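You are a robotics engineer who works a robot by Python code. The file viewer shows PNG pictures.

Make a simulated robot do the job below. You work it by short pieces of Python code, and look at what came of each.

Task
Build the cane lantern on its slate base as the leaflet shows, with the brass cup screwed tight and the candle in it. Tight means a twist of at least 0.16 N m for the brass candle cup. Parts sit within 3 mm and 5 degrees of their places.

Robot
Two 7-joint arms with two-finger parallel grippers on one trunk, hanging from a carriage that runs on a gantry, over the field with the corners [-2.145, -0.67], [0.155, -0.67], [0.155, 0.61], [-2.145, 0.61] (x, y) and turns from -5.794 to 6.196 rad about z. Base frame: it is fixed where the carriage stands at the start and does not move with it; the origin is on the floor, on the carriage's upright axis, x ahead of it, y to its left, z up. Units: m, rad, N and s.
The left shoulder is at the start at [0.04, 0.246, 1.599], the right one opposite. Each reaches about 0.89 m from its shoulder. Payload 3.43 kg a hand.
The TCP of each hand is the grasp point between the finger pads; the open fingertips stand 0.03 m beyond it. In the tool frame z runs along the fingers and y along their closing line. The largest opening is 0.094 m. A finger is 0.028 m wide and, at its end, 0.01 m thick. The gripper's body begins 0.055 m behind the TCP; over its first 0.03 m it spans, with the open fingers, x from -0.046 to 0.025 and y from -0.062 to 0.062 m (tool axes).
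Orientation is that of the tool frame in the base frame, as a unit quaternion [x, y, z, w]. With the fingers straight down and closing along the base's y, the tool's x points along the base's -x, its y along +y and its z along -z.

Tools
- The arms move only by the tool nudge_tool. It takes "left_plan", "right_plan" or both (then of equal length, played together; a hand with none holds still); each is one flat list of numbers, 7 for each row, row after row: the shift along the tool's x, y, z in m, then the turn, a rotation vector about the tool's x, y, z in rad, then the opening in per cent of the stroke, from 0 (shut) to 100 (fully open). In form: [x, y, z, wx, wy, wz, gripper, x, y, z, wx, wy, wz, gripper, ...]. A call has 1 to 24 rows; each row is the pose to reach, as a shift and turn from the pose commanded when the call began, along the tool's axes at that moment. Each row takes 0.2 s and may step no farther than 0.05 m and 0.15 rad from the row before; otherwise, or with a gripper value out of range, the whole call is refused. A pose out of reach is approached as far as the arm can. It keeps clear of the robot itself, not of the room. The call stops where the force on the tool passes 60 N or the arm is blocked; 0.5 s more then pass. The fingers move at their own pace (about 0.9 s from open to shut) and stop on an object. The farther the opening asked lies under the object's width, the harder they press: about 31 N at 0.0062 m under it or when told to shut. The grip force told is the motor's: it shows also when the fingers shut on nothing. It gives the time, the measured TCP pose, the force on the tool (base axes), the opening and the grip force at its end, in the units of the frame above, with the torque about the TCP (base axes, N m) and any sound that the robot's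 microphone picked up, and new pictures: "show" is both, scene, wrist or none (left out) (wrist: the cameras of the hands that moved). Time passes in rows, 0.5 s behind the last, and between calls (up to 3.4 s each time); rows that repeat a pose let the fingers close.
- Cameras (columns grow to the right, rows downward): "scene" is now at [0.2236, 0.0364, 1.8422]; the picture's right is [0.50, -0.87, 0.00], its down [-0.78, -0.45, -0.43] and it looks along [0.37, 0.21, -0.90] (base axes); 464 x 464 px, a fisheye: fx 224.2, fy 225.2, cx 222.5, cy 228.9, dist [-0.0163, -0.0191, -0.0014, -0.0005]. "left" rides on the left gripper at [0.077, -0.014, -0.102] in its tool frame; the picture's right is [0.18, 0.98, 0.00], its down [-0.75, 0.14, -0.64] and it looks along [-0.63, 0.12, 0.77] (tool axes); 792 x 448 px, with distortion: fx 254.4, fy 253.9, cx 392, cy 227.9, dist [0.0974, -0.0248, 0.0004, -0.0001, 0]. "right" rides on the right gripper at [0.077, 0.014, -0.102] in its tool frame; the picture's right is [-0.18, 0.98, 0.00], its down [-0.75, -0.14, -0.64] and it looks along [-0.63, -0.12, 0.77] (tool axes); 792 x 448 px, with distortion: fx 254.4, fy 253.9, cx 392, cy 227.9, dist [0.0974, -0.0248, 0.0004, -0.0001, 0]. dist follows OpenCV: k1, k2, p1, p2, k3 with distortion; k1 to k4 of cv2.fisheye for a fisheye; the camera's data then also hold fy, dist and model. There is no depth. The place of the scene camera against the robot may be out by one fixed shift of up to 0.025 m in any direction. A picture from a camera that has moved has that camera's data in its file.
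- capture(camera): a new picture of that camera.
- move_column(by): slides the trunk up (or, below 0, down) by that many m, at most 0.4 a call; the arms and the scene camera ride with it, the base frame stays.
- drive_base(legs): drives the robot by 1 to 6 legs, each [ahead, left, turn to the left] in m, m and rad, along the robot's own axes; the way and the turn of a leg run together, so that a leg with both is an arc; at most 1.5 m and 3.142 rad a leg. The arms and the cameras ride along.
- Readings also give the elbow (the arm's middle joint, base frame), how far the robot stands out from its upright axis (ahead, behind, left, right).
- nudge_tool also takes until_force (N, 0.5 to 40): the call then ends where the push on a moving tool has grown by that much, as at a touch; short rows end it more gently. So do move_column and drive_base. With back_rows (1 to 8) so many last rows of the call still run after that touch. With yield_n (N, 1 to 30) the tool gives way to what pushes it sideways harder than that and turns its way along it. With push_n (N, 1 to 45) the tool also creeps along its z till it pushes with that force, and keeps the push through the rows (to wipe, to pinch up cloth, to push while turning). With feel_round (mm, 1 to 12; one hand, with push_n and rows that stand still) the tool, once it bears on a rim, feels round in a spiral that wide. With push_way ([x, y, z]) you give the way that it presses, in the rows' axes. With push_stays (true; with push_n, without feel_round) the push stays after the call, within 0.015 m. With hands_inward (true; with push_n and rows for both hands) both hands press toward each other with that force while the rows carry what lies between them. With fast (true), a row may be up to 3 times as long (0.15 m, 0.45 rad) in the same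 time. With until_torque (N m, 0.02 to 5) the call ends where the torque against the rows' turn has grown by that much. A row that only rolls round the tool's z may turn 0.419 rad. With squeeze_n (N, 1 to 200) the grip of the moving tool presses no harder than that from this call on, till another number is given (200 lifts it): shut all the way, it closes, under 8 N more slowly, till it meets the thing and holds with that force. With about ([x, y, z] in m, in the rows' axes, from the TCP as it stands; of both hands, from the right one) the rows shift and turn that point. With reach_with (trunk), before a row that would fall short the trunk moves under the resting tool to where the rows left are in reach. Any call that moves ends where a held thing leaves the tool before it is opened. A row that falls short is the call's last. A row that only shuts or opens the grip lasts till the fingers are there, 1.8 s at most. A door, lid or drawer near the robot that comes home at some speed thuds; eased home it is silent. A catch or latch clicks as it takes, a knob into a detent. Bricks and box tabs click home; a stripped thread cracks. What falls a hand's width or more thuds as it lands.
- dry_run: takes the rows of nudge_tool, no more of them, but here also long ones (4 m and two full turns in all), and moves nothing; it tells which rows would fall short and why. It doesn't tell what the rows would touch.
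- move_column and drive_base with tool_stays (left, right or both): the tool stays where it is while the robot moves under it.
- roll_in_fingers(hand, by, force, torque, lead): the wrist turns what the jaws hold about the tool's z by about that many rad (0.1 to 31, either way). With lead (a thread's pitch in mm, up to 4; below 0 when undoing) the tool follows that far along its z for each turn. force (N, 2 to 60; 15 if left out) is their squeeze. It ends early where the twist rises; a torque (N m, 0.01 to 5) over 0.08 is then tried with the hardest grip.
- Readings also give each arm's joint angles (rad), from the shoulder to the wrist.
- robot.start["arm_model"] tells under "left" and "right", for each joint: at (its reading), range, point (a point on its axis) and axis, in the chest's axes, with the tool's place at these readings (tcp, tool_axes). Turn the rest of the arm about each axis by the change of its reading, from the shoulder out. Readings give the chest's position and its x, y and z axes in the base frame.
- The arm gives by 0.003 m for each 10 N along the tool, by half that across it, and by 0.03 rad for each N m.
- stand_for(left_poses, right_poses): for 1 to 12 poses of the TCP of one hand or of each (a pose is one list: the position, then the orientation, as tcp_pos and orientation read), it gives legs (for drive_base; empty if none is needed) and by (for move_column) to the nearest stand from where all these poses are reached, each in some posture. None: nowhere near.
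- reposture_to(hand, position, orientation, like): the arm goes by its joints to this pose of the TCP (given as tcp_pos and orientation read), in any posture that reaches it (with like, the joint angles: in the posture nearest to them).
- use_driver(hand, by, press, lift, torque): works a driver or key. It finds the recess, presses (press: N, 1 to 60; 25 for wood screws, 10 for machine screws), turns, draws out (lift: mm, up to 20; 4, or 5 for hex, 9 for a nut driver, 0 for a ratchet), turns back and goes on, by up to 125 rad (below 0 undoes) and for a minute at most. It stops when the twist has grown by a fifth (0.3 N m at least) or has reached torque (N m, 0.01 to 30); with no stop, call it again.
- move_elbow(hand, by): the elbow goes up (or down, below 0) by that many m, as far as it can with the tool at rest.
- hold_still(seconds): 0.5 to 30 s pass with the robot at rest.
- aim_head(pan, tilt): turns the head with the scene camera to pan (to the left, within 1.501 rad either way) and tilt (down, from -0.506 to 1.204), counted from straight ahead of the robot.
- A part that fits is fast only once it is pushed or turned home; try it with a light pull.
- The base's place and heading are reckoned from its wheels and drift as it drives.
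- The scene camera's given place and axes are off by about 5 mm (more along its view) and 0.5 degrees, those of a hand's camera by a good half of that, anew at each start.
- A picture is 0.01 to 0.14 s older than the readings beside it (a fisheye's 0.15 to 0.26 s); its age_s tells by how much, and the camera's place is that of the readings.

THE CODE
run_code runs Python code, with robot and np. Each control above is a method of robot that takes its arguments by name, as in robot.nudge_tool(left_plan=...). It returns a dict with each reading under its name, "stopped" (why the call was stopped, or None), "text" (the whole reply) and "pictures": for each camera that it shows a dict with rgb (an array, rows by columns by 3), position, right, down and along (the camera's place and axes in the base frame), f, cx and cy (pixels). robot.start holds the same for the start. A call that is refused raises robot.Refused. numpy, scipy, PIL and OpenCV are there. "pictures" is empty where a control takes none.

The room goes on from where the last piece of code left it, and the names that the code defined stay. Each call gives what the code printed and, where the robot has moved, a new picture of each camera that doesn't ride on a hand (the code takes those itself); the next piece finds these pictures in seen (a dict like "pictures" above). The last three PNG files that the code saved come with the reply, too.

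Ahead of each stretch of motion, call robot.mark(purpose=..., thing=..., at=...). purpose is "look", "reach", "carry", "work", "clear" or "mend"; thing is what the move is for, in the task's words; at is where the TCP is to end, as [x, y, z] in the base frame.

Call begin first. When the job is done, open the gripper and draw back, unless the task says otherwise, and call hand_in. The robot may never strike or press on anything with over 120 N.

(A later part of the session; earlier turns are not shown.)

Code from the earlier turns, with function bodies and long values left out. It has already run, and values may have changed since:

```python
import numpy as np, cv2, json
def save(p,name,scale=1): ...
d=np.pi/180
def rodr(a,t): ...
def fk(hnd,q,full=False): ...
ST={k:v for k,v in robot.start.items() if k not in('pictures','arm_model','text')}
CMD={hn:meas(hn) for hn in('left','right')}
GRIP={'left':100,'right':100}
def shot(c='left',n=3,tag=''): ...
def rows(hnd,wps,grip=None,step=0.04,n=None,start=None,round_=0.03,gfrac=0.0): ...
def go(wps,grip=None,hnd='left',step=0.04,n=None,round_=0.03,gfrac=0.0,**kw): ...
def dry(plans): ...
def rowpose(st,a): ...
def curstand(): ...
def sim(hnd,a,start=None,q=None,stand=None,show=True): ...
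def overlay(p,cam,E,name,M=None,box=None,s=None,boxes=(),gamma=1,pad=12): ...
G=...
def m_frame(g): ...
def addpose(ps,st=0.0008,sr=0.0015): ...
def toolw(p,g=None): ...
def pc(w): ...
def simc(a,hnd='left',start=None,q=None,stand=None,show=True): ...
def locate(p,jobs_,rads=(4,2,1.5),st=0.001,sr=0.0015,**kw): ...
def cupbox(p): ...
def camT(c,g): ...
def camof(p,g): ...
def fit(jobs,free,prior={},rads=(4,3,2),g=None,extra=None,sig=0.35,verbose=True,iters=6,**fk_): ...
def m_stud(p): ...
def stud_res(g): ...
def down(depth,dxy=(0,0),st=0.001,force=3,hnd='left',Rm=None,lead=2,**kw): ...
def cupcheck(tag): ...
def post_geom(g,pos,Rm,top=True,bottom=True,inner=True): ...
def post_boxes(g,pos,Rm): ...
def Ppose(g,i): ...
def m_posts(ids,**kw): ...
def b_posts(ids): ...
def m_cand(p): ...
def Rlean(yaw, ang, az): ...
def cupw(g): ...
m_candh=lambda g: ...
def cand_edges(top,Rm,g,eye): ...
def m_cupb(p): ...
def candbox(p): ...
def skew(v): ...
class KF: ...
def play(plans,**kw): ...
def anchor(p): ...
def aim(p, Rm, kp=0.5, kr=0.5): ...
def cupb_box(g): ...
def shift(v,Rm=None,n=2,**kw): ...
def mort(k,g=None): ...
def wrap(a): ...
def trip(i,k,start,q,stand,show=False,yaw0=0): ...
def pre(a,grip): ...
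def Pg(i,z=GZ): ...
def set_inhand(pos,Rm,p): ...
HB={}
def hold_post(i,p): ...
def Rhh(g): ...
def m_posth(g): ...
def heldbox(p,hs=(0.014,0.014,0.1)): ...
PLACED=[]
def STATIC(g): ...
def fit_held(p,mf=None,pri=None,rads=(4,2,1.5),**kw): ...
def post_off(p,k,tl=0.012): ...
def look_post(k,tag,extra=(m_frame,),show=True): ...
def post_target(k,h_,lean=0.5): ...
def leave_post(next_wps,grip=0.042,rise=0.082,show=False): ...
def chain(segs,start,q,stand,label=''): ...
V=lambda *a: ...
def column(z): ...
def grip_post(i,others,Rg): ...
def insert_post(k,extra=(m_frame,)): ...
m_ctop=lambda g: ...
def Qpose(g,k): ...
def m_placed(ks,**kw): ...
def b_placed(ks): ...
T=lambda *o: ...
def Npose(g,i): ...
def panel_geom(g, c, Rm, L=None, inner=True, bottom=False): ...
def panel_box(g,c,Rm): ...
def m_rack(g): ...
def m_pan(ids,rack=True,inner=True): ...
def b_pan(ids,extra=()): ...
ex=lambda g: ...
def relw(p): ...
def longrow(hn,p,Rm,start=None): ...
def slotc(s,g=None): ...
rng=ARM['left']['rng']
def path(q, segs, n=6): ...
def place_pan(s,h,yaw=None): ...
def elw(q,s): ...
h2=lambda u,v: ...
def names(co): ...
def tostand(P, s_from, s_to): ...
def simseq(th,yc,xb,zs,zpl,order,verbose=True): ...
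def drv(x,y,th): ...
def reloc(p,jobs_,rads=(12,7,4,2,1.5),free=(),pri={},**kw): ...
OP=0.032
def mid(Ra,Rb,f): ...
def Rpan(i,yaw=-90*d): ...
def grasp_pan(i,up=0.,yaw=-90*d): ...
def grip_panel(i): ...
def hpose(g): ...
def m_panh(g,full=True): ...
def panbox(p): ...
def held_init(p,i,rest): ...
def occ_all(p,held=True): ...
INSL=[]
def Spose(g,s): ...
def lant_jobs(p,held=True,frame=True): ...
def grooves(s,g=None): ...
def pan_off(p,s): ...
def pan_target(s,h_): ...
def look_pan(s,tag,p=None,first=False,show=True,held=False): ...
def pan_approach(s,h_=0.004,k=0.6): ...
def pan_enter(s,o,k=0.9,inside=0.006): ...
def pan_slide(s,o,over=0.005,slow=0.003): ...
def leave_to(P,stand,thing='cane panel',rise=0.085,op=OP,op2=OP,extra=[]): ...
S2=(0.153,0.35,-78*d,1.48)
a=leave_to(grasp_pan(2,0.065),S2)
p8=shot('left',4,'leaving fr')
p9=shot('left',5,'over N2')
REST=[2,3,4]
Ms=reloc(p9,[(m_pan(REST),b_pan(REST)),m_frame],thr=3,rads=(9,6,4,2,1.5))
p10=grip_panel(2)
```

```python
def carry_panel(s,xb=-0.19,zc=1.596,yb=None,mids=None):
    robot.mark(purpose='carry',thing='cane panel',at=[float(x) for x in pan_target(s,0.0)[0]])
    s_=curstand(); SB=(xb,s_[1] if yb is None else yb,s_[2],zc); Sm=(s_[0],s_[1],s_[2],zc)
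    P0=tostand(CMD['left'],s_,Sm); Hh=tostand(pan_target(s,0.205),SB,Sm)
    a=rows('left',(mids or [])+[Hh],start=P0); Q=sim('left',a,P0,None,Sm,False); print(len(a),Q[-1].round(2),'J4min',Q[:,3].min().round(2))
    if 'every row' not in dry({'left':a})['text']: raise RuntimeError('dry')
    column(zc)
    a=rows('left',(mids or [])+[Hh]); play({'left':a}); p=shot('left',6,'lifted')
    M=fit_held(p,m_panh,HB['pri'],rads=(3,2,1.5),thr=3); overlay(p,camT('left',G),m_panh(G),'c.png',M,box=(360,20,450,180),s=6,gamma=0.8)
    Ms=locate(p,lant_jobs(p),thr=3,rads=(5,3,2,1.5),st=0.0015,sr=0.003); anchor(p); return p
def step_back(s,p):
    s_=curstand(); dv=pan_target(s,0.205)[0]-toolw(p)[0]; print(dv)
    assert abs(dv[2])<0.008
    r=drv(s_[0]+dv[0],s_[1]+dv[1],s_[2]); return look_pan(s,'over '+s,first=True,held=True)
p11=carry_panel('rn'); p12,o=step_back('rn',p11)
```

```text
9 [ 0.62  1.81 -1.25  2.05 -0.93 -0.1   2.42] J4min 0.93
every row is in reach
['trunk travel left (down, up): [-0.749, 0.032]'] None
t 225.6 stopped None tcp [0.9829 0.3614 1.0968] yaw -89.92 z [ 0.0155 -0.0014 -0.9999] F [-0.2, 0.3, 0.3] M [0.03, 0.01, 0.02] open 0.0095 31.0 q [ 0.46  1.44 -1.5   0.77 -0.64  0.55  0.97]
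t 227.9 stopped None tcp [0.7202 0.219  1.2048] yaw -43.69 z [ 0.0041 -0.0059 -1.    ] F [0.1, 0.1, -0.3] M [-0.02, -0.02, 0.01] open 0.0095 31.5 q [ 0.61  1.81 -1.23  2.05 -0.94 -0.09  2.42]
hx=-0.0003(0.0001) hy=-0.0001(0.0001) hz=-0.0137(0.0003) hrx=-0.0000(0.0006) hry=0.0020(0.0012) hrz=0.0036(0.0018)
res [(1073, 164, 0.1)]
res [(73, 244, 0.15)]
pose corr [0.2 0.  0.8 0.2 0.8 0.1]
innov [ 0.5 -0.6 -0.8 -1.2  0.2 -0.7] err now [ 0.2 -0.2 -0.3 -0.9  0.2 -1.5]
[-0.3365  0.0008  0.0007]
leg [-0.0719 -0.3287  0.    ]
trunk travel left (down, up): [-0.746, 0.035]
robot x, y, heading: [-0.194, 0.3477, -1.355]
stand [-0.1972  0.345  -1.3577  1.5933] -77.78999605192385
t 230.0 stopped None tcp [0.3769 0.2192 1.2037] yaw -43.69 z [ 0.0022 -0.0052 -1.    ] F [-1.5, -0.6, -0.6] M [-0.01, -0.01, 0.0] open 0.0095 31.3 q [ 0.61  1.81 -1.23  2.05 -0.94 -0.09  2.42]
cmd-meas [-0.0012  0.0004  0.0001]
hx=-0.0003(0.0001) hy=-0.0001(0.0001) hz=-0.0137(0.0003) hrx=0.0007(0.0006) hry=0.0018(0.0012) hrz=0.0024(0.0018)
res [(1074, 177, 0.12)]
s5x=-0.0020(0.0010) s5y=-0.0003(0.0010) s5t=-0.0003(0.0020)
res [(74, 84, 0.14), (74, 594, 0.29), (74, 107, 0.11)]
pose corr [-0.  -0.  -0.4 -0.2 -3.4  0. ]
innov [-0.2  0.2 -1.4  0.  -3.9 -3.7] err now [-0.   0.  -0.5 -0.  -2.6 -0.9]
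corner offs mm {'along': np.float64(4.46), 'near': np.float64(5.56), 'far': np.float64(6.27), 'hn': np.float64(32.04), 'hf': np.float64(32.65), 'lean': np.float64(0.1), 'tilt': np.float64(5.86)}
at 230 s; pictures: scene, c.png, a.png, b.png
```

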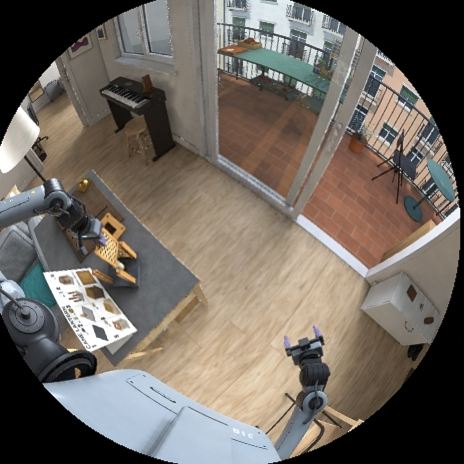

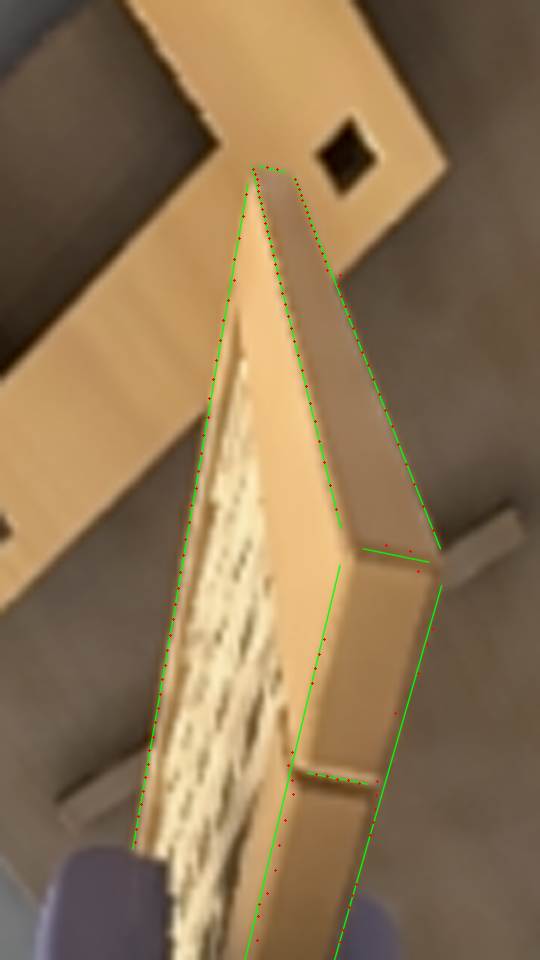

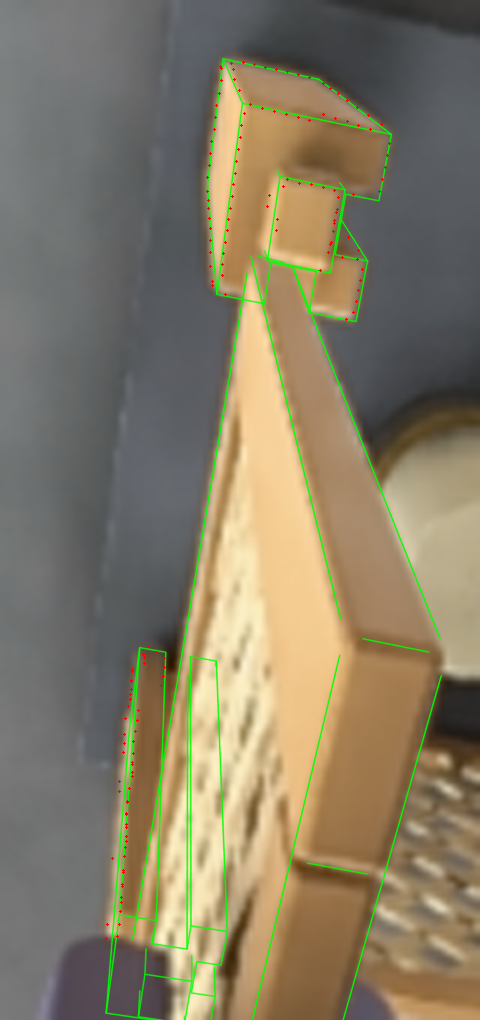

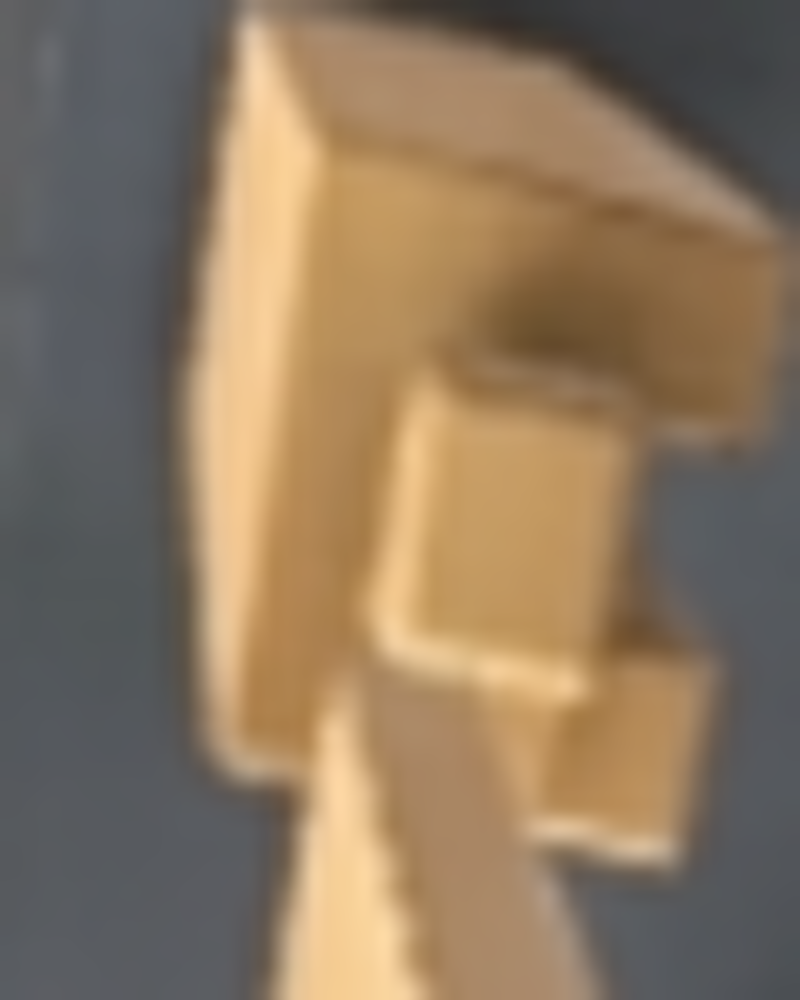

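```python
def refit_posts(ps,ks=None,lean=0.003,sxy=0.0003,sw=0.015):
    ks=ks or PLACED; jb=[]
    for p,held in ps: jb+=[(p,)+j for j in lant_jobs(p,held)]
    free=[k+c for k in ks for c in('x','y','w','rx','ry')]; pri={k+c:(G[k+c] if c in'xyw' else 0.,s_) for k in ks for c,s_ in(('x',sxy),('y',sxy),('w',sw),('rx',lean),('ry',lean))}
    pk,pp=addpose([p for p,_ in ps],0.0015,0.003)
    Ms,sd=fit(jb,free+pk,{**pri,**pp},rads=(2.5,1.8,1.3),thr=3,verbose=False)
    for k in ks: print(k,' '.join('%s %.2f(%.2f)'%(c,G[k+c]*1000,sd[k+c]*1000) for c in('x','y','w','rx','ry')),'top',((Qpose(G,k)[0]+Qpose(G,k)[1][:,2]*0.17-mort(k))[:2]*1000).round(2))
    return Ms
Ms=locate(p8,lant_jobs(p8,False),thr=3,rads=(5,3,2,1.5),st=0.0015,sr=0.003)
Ms=refit_posts([(p8,False),(p12,True)]); o=pan_off(p12,'rn')
overlay(p8,camof(p8,G),m_placed(PLACED)(G),'a.png',Ms[1],boxes=occ_all(p8,False)(G),gamma=0.8)
overlay(p12,camof(p12,G),m_placed(PLACED)(G),'b.png',Ms[4],boxes=occ_all(p12,True)(G),gamma=0.8)
```

```text
res [(70, 85, 0.21), (70, 1205, 0.28), (70, 172, 0.12)]
pose corr [-0.3  0.2  0.2  1.1 -0.4  0.4]
far x -0.52(0.16) y -0.15(0.14) w 0.83(6.04) rx 0.88(1.27) ry 3.28(1.30) top [ 0.04 -0.3 ]
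right x 0.27(0.16) y -0.51(0.18) w -9.41(5.83) rx 0.25(1.49) ry 0.92(1.33) top [ 0.43 -0.55]
near x -0.01(0.16) y -0.00(0.14) w 17.23(4.04) rx 1.82(1.15) ry -1.17(1.11) top [-0.21 -0.31]
left x -0.03(0.17) y -0.01(0.12) w -6.68(3.12) rx 0.20(1.08) ry 1.75(1.23) top [ 0.27 -0.04]
corner offs mm {'along': np.float64(4.48), 'near': np.float64(5.0), 'far': np.float64(5.97), 'hn': np.float64(32.14), 'hf': np.float64(32.61), 'lean': np.float64(-0.23), 'tilt': np.float64(4.69)}
at 230 s; pictures: a.png, b.png
```

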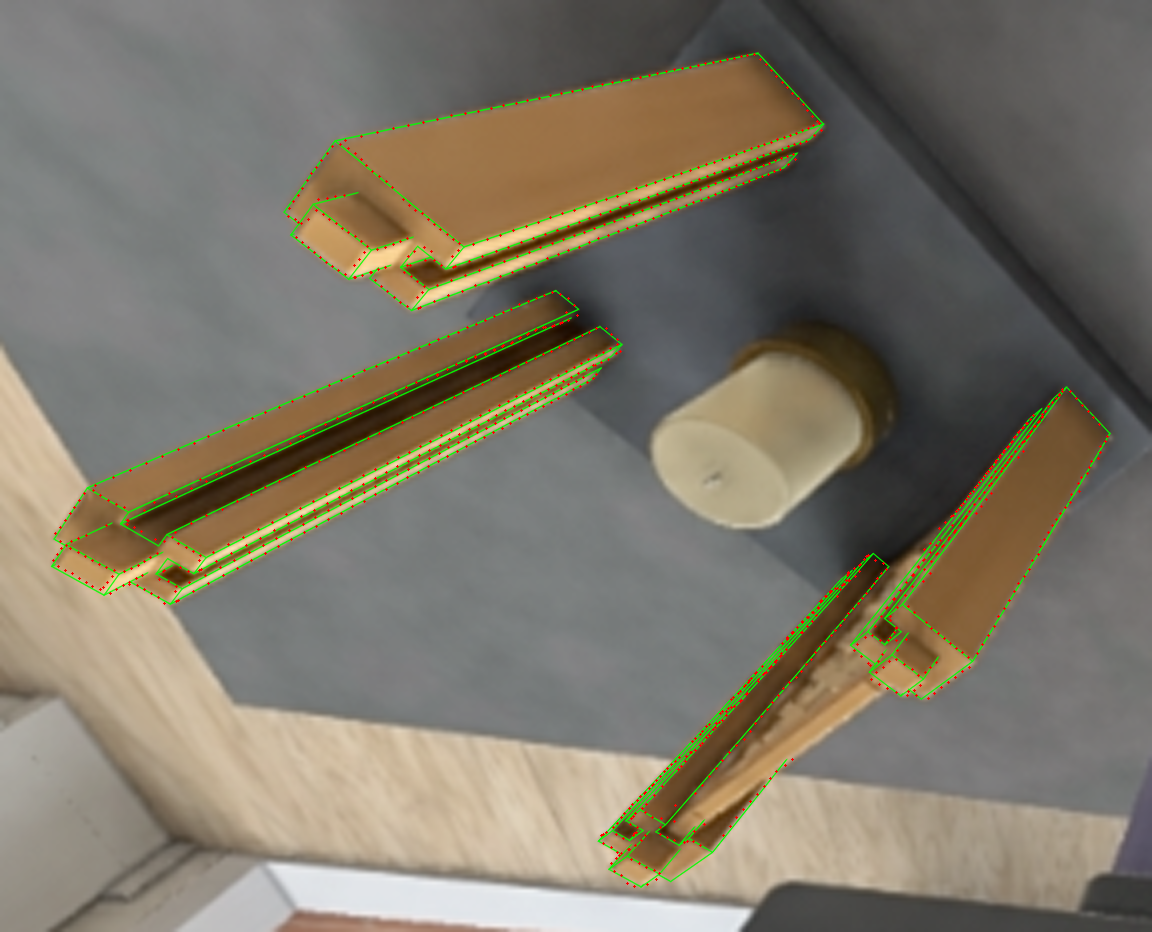

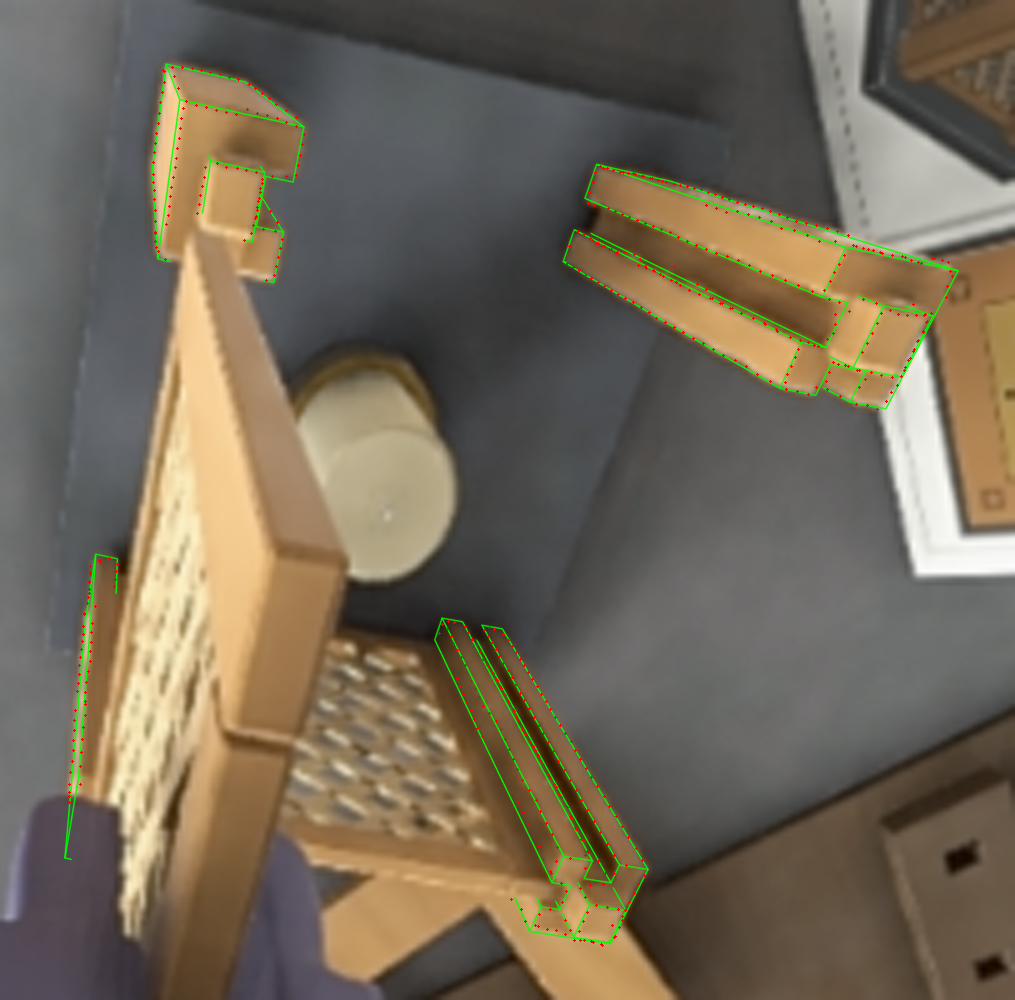

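```python
def pan_approach(s,h_=0.004,k=0.5):
    e=aim(*pan_target(s,G['pL']+h_),k,k)
    r=go([(e[0]+[0,0,0.014],e[1]),e],step=0.007,round_=0.005,until_force=4)
    return look_pan(s,'at '+s)
p13,o=pan_approach('rn')
```

```text
t 231.8 stopped None tcp [0.3859 0.2195 1.1761] yaw -43.18 z [ 0.0022 -0.0052 -1.    ] F [-0.2, -0.6, -1.1] M [0.0, -0.01, 0.0] open 0.0095 31.0 q [ 0.58  1.76 -1.27  1.98 -0.88 -0.11  2.39]
res [(75, 70, 0.13), (75, 721, 0.29), (75, 102, 0.13)]
pose corr [ 1.2 -0.2 -0.1  0.3 -0.4 -1.2]
innov [ 2.4  0.2  1.  -3.6 -3.2 -1.8] err now [ 1.2  0.1  0.6 -2.7 -2.4 -1.1]
corner offs mm {'along': np.float64(-2.25), 'near': np.float64(-1.66), 'far': np.float64(-1.52), 'hn': np.float64(5.01), 'hf': np.float64(5.4), 'lean': np.float64(-1.34), 'tilt': np.float64(3.88)}
at 232 s; pictures: scene, a.png, b.png
```

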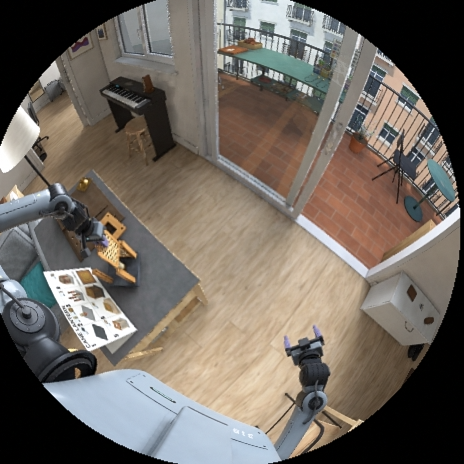

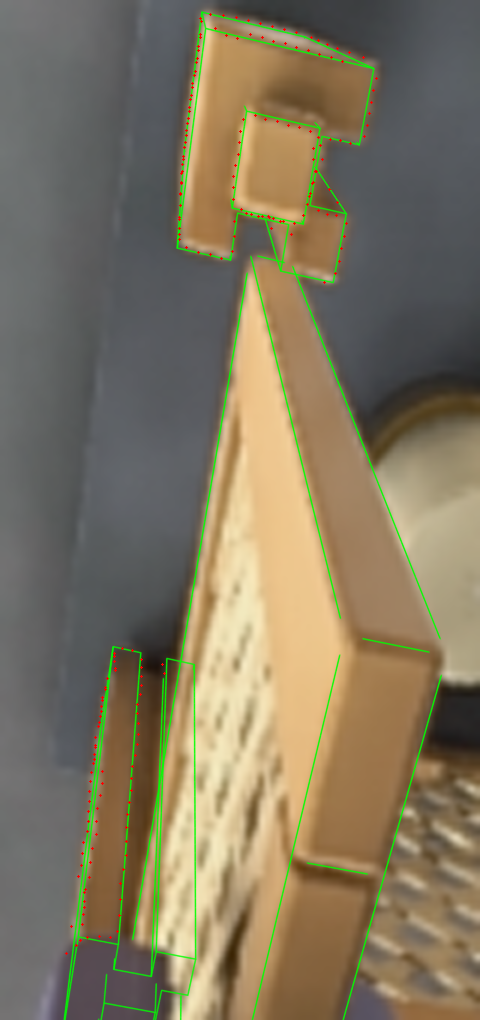

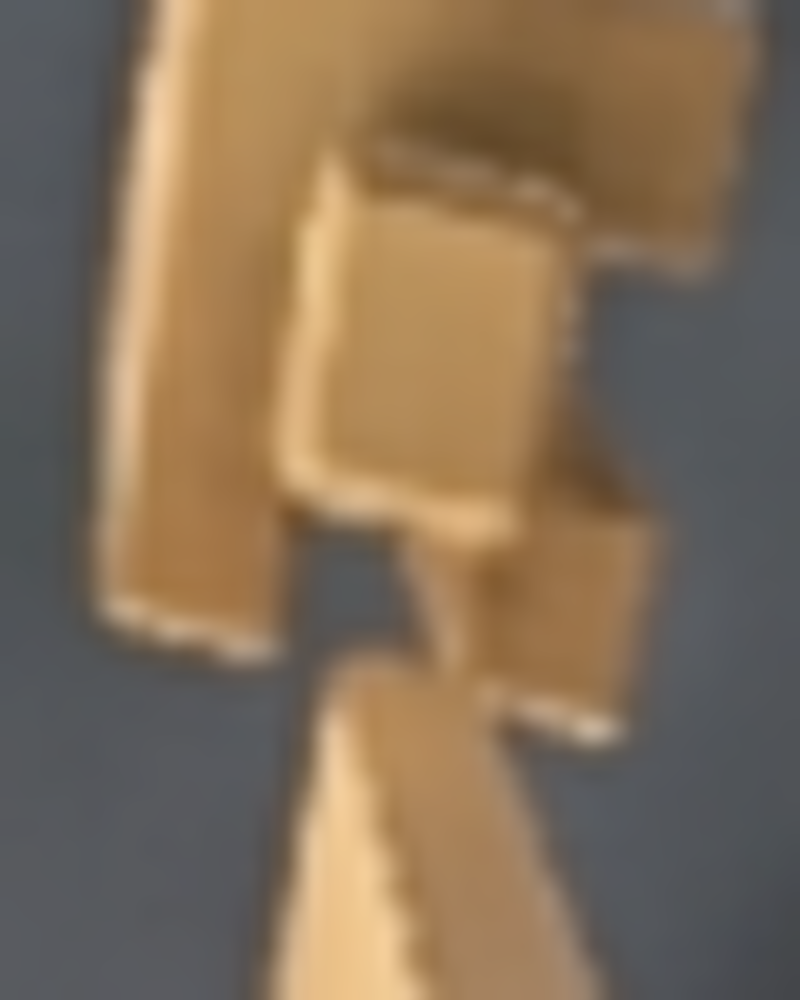

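```python
def pan_nudge(s,o,k=0.7,to=0.0022):
    dxy=-k*(o['along']*o['u']+(o['near']+o['far'])/2*o['n'])
    r=down(min(o['hn'],o['hf'])-to,dxy[:2],st=0.001,force=3,lead=1)
    return look_pan(s,'at '+s)
p14,o=pan_nudge('rn',o)
```

```text
t 232.7 stopped None tcp [0.3834 0.2201 1.174 ] yaw -43.18 z [ 0.0022 -0.0052 -1.    ] F [0.3, 0.0, -0.3] M [-0.01, 0.04, 0.02] open 0.0095 31.1 q [ 0.58  1.75 -1.27  1.98 -0.87 -0.12  2.39]
res [(76, 76, 0.14), (76, 690, 0.31), (76, 102, 0.12)]
pose corr [ 1.1 -1.2 -0.4  3.1 -1.2 -0.5]
innov [ 0.7 -0.5  1.  -3.5 -2.1 -0. ] err now [ 0.5 -0.4  0.7 -2.7 -1.7 -0. ]
corner offs mm {'along': np.float64(-0.81), 'near': np.float64(0.43), 'far': np.float64(0.46), 'hn': np.float64(2.6), 'hf': np.float64(3.03), 'lean': np.float64(-2.06), 'tilt': np.float64(4.2)}
at 233 s; pictures: scene, a.png, b.png
```

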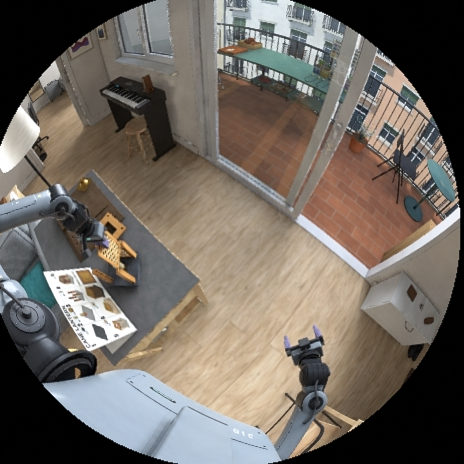

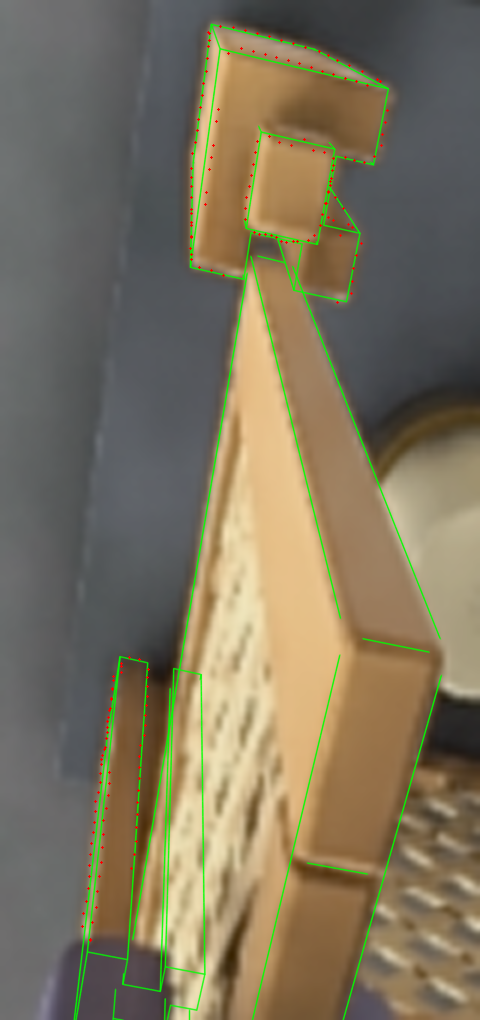

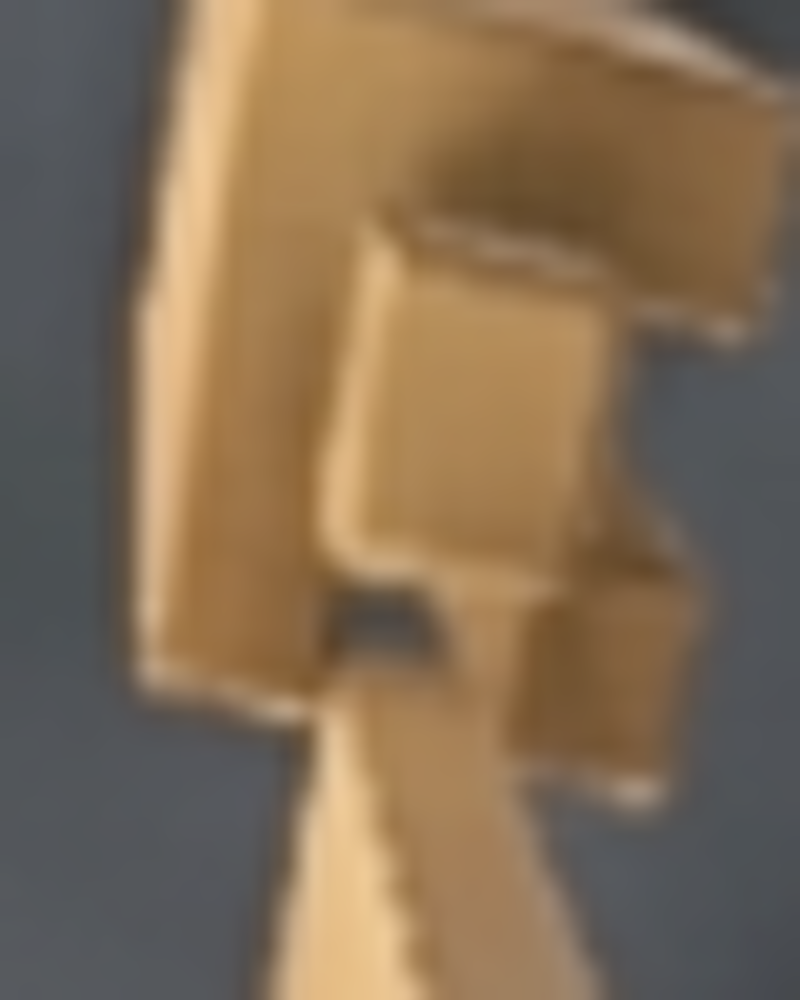

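```python
r,p15,o=pan_enter('rn',o,k=0.65)
```

```text
t 234.9 stopped None tcp [0.3835 0.2214 1.1631] yaw -43.07 z [ 0.0041 -0.0059 -1.    ] F [0.7, 0.2, -0.4] M [-0.05, 0.0, 0.03] open 0.0095 31.2 q [ 0.56  1.73 -1.28  1.97 -0.85 -0.13  2.39]
res [(77, 73, 0.19), (77, 685, 0.29), (77, 98, 0.13)]
pose corr [ 1.2 -1.9 -0.5 -1.2 -1.5 -0.1]
innov [ 0.1  0.2 -0.3 -3.  -2.5 -0.6] err now [ 0.1  0.1 -0.3 -2.5 -2.  -0.5]
corner offs mm {'along': np.float64(0.23), 'near': np.float64(-0.05), 'far': np.float64(0.05), 'hn': np.float64(-7.3), 'hf': np.float64(-6.8), 'lean': np.float64(-1.76), 'tilt': np.float64(4.97)}
at 235 s; pictures: scene, a.png, b.png
```

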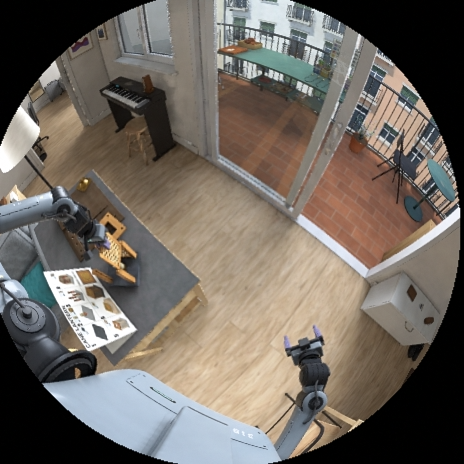

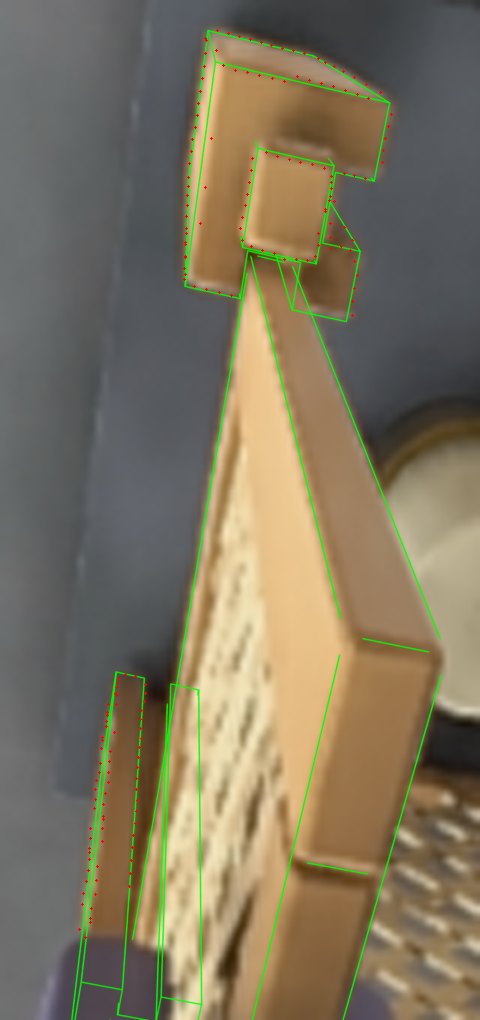

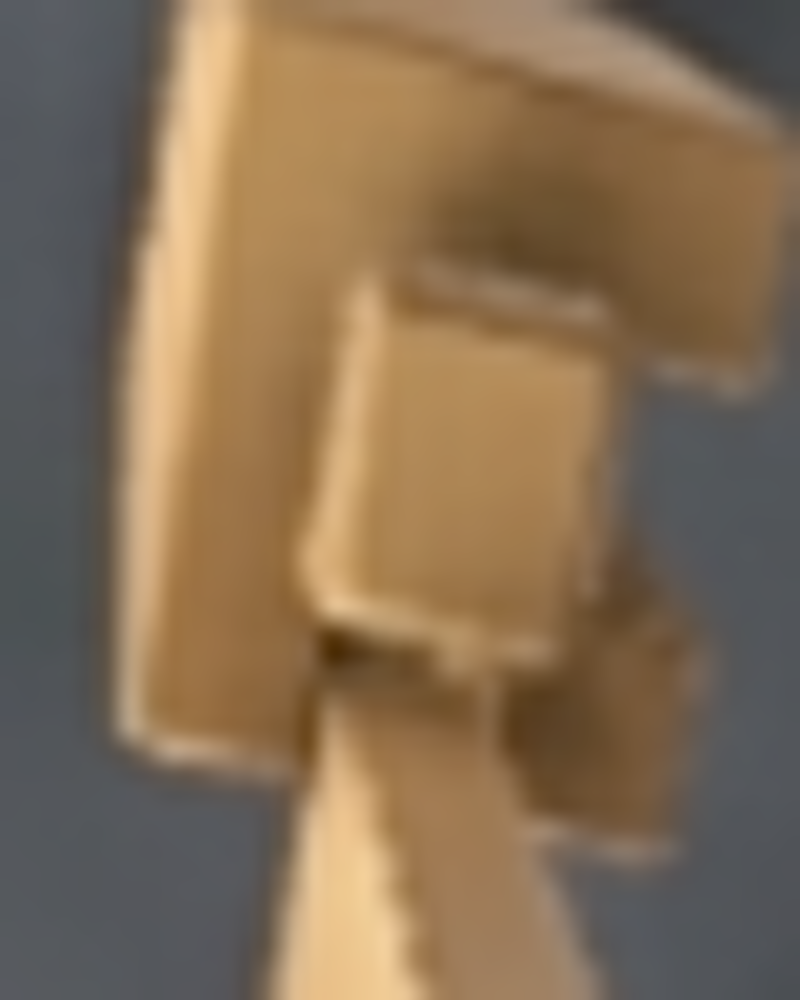

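```python
def pan_slide(s,o,over=0.005,slow=0.003):
    p0,R0_=CMD['left']; H=o['bot'][2]-G['bz']; dxy=-0.6*(o['along']*o['u']+(o['near']+o['far'])/2*o['n']); dl=-0.4*0.168*(o['tilt']*o['u']+o['lean']*o['n'])
    zs=list(np.linspace(0,H-slow,17)[1:])+list(np.linspace(H-slow,H+over,9)[1:])
    a=np.array([np.r_[R0_.inv().apply(dxy+dl*z_/H+[0,0,-z_]),0,0,0,GRIP['left']] for z_ in zs])
    if 'every row' not in dry({'left':a})['text']: raise RuntimeError('dry')
    r=play({'left':a},until_force=5); p,o=look_pan(s,'down '+s,held=False,show=False); print('bottom above base mm',(o['bot'][2]-G['bz'])*1000); save(p,'c.png',2); return r,p,o
r,p16_,o=pan_slide('rn',o)
```

```text
every row is in reach
stopped in row 23 (left hand): the force on the tool changed by as much as was asked; the commanded pose now lies on the row's line, as far along as the tool got
t 243.3 stopped stopped in row 23 (left hand): the force on the tool changed by as much as was asked; the commanded pose now lies on the row's line, as far along as the tool got tcp [0.3834 0.2209 1.0001] yaw -43.07 z [ 0.0011 -0.0026 -1.    ] F [-0.3, -0.3, 0.3] M [0.02, 0.04, -0.01] open 0.0095 30.5 q [ 0.41  1.36 -1.39  1.53 -0.6  -0.16  2.24]
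res [(78, 77, 0.35), (78, 498, 0.36)]
pose corr [-0.   0.3 -0.3 -6.3 -3.3 -3.4]
innov [ 0.8  1.2  0.2 -7.1 -0.8 -4. ] err now [ 0.5  1.   0.1 -6.1 -0.6 -3.2]
corner offs mm {'along': np.float64(-0.36), 'near': np.float64(-0.77), 'far': np.float64(-0.31), 'hn': np.float64(-169.92), 'hf': np.float64(-169.17), 'lean': np.float64(-5.97), 'tilt': np.float64(7.27)}
bottom above base mm 0.49171338748799087
at 243 s; pictures: scene, c.png
```

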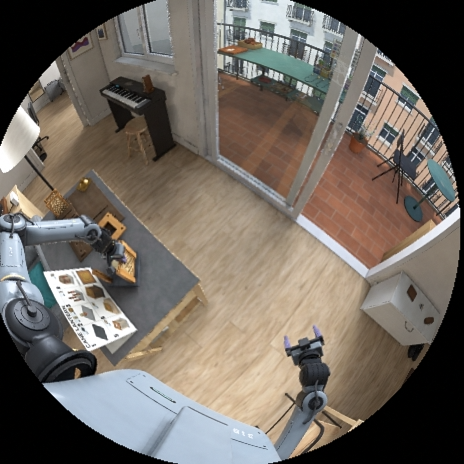

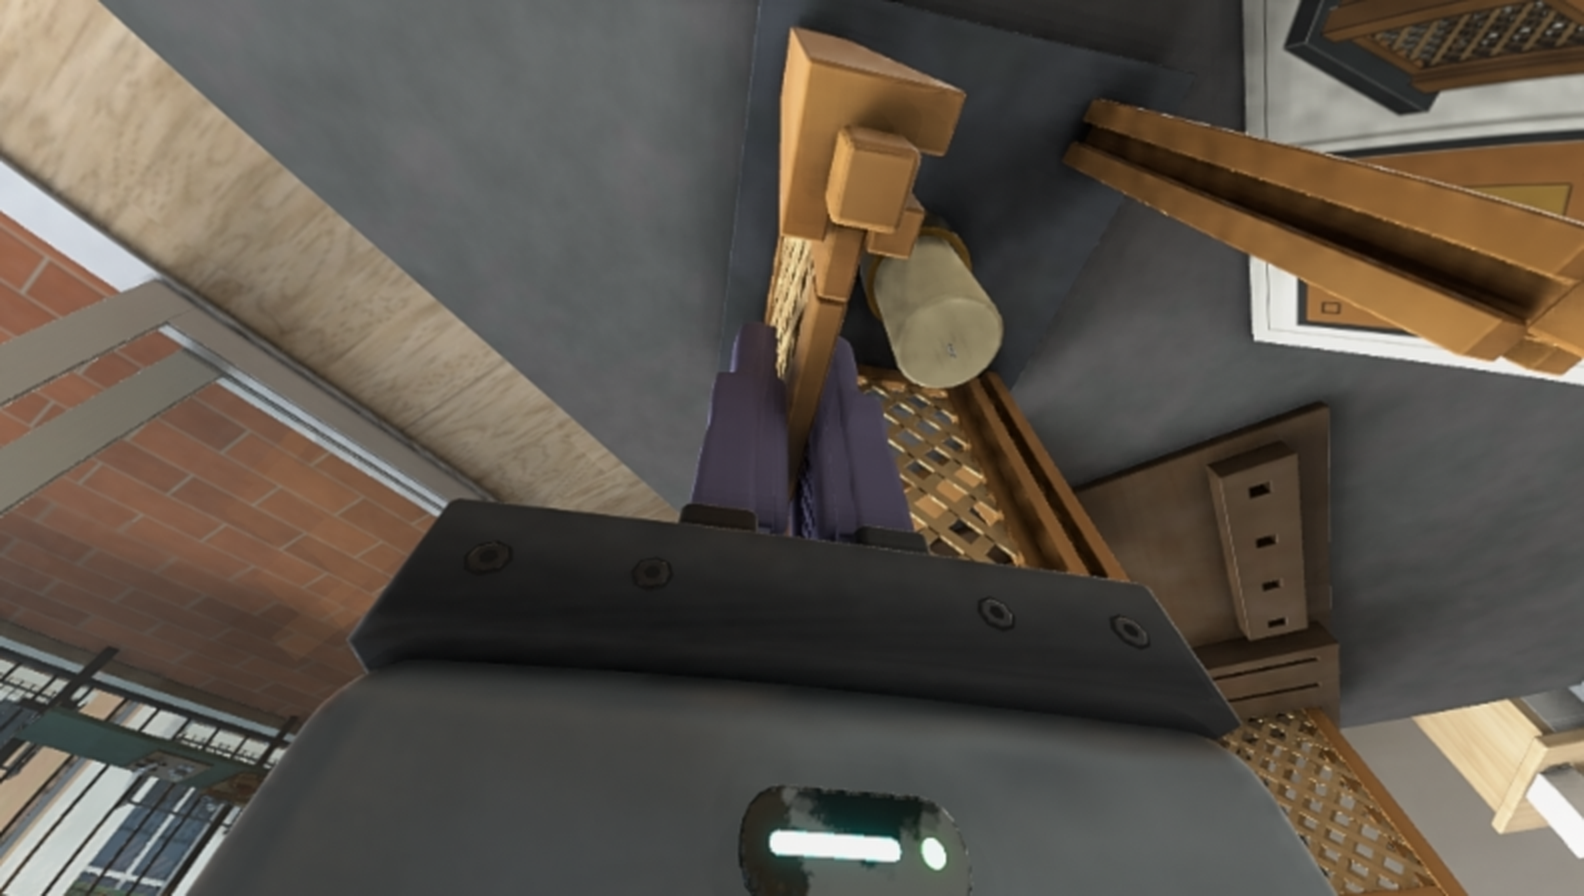

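```python
INSL.append('rn')
def simrest(ids,th,yc,zs,order,xb=-0.19,xf=0.148,verbose=True):
    q=np.array(ST['left_joint angles']); P=CMD['left']; s=curstand(); worst=9; j4=9
    def mv(wps,lab):
        nonlocal q,P,worst,j4
        a=rows('left',wps,start=P,round_=0.02); Q=sim('left',a,P,q,s,False); q=Q[-1]
        e=max(np.linalg.norm(rodr([0,0,1],s[2])@fk('left',qq)[0]+[s[0],s[1],s[3]]-rowpose(P,r_)[0]) for qq,r_ in zip(Q,a)); P=wps[-1]
        m=np.minimum(Q-rng[:,0],rng[:,1]-Q).min(0); worst=min(worst,m.min() if e<0.001 else -e); j4=min(j4,Q[:,3].min())
        if verbose: print('%-8s'%lab,len(a),q.round(2),'mar %.2f J%d'%(m.min(),m.argmin()+1),'err %.4f'%e,'J4min %.2f'%Q[:,3].min(),'dq %.2f'%np.abs(np.diff(Q,axis=0)).max(),P[0].round(3))
    def base(s2):
        nonlocal P,s
        P=tostand(P,s,s2); s=s2
    for i,z_,sl in zip(ids,zs,order):
        sp=(xf,yc,th,z_); sq_=(xb,yc,th,1.596)
        mv([(P[0]+[0,0,0.085],P[1]),tostand(grasp_pan(i,0.06),sp,s)],'out %d'%i); base(sp)
        mv([grasp_pan(i)],'grasp'); base((xf,yc,th,1.596)); mv([tostand(place_pan(sl,0.205),sq_,s)],'in'); base(sq_); mv([place_pan(sl,0)],'down '+sl)
    return round(worst,2),round(j4,2)
for th,yc in((-90,0.33),(-90,0.3),(-93,0.35),(-85,0.28)):
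    print('---',th,yc); simrest([3,4],th*d,yc,[1.36,1.245],['lf','nl'])
```

```text
--- -90 0.33
out 3    16 [ 0.4   1.88 -1.94  0.94 -0.08  0.9   1.4 ] mar 0.58 J2 err 0.0001 J4min 0.94 dq 0.15 [0.663 0.563 1.276]
grasp    3 [ 0.66  1.74 -2.26  0.82  0.02  0.87  1.48] mar 0.31 J3 err 0.0002 J4min 0.82 dq 0.15 [1.035 0.36  0.982]
in       7 [ 0.59  2.16 -1.84  1.89 -0.37  0.18  2.16] mar 0.41 J2 err 0.0001 J4min 0.96 dq 0.23 [0.805 0.309 1.206]
down lf  7 [ 0.62  1.49 -2.32  1.39  0.12  0.12  2.45] mar 0.24 J3 err 0.0000 J4min 1.39 dq 0.13 [0.467 0.309 1.001]
out 4    14 [ 0.36  1.83 -1.87  0.51 -0.23  1.28  1.27] mar 0.26 J3 err 0.0001 J4min 0.51 dq 0.22 [0.747 0.36  1.393]
grasp    3 [ 0.68  1.72 -2.18  0.43 -0.21  1.23  1.29] mar 0.38 J3 err 0.0001 J4min 0.43 dq 0.15 [1.086 0.36  0.982]
in       11 [ 0.33  2.18 -1.77  2.17 -0.16 -0.02  0.71] mar 0.34 J4 err 0.0001 J4min 0.67 dq 0.31 [0.719 0.306 1.206]
down nl  7 [ 0.34  1.53 -1.98  1.66  0.07 -0.12  0.82] mar 0.37 J4 err 0.0000 J4min 1.66 dq 0.11 [0.381 0.306 1.001]
--- -90 0.3
out 3    16 [ 0.49  1.88 -2.1   0.91  0.03  0.91  1.44] mar 0.46 J3 err 0.0002 J4min 0.91 dq 0.16 [0.656 0.592 1.276]
grasp    3 [ 0.89  1.76 -2.52  0.78  0.08  0.89  1.48] mar 0.05 J3 err 0.0002 J4min 0.78 dq 0.20 [1.035 0.36  0.982]
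in       7 [ 0.57  2.18 -1.91  1.89 -0.28  0.2   2.13] mar 0.30 J3 err 0.0001 J4min 0.93 dq 0.24 [0.805 0.309 1.206]
down lf  7 [ 0.64  1.47 -2.46  1.37  0.25  0.11  2.5 ] mar 0.10 J3 err 0.0000 J4min 1.37 dq 0.15 [0.467 0.309 1.001]
out 4    14 [ 0.55  1.83 -2.09  0.47 -0.15  1.31  1.3 ] mar 0.12 J3 err 0.0001 J4min 0.47 dq 0.23 [0.747 0.36  1.393]
grasp    3 [ 1.    1.74 -2.55  0.38 -0.1   1.26  1.34] mar 0.02 J3 err 0.0005 J4min 0.38 dq 0.22 [1.086 0.36  0.982]
in       11 [ 0.22  2.17 -1.83  2.16 -0.01 -0.01  0.67] mar 0.35 J4 err 0.0000 J4min 0.65 dq 0.32 [0.719 0.306 1.206]
down nl  7 [ 0.26  1.52 -1.99  1.65  0.16 -0.12  0.81] mar 0.38 J4 err 0.0000 J4min 1.65 dq 0.11 [0.381 0.306 1.001]
--- -93 0.35
out 3    16 [ 0.47  1.89 -2.07  0.93  0.01  0.9   1.48] mar 0.50 J3 err 0.0001 J4min 0.93 dq 0.16 [0.655 0.588 1.276]
grasp    3 [ 0.83  1.76 -2.45  0.8   0.07  0.88  1.53] mar 0.11 J3 err 0.0001 J4min 0.80 dq 0.18 [1.035 0.36  0.982]
in       7 [ 0.57  2.17 -1.87  1.89 -0.32  0.19  2.2 ] mar 0.35 J3 err 0.0001 J4min 0.95 dq 0.24 [0.805 0.309 1.206]
down lf  7 [ 0.63  1.48 -2.38  1.38  0.18  0.12  2.52] mar 0.19 J3 err 0.0000 J4min 1.38 dq 0.14 [0.467 0.309 1.001]
out 4    14 [ 0.51  1.85 -2.05  0.5  -0.15  1.29  1.35] mar 0.20 J3 err 0.0001 J4min 0.50 dq 0.22 [0.747 0.36  1.393]
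grasp    3 [ 0.91  1.74 -2.45  0.41 -0.13  1.25  1.36] mar 0.12 J3 err 0.0001 J4min 0.41 dq 0.18 [1.086 0.36  0.982]
in       11 [ 0.26  2.17 -1.77  2.17 -0.09 -0.01  0.75] mar 0.35 J4 err 0.0000 J4min 0.67 dq 0.31 [0.719 0.306 1.206]
down nl  7 [ 0.28  1.53 -1.95  1.65  0.1  -0.12  0.87] mar 0.38 J4 err 0.0000 J4min 1.65 dq 0.11 [0.381 0.306 1.001]
--- -85 0.28
out 3    15 [ 0.33  1.87 -1.8   0.93 -0.16  0.9   1.28] mar 0.60 J2 err 0.0001 J4min 0.93 dq 0.16 [0.672 0.537 1.276]
grasp    3 [ 0.52  1.72 -2.06  0.8  -0.05  0.88  1.37] mar 0.50 J3 err 0.0001 J4min 0.80 dq 0.12 [1.035 0.36  0.982]
in       7 [ 0.61  2.15 -1.82  1.89 -0.4   0.17  2.07] mar 0.41 J2 err 0.0001 J4min 0.95 dq 0.23 [0.805 0.309 1.206]
down lf  7 [ 0.64  1.49 -2.31  1.39  0.1   0.12  2.36] mar 0.26 J3 err 0.0000 J4min 1.39 dq 0.13 [0.467 0.309 1.001]
out 4    14 [ 0.18  1.8  -1.67  0.47 -0.32  1.3   1.15] mar 0.28 J3 err 0.0001 J4min 0.47 dq 0.23 [0.747 0.36  1.393]
grasp    3 [ 0.44  1.66 -1.92  0.37 -0.3   1.26  1.17] mar 0.33 J4 err 0.0002 J4min 0.37 dq 0.13 [1.086 0.36  0.982]
in       11 [ 0.53  2.21 -1.84  2.17 -0.31 -0.03  0.57] mar 0.33 J2 err 0.0001 J4min 0.60 dq 0.33 [0.719 0.306 1.206]
down nl  7 [ 0.57  1.53 -2.22  1.66  0.08 -0.12  0.74] mar 0.35 J3 err 0.0000 J4min 1.66 dq 0.12 [0.381 0.306 1.001]
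at 243 s; pictures: none, as the robot has not moved
```

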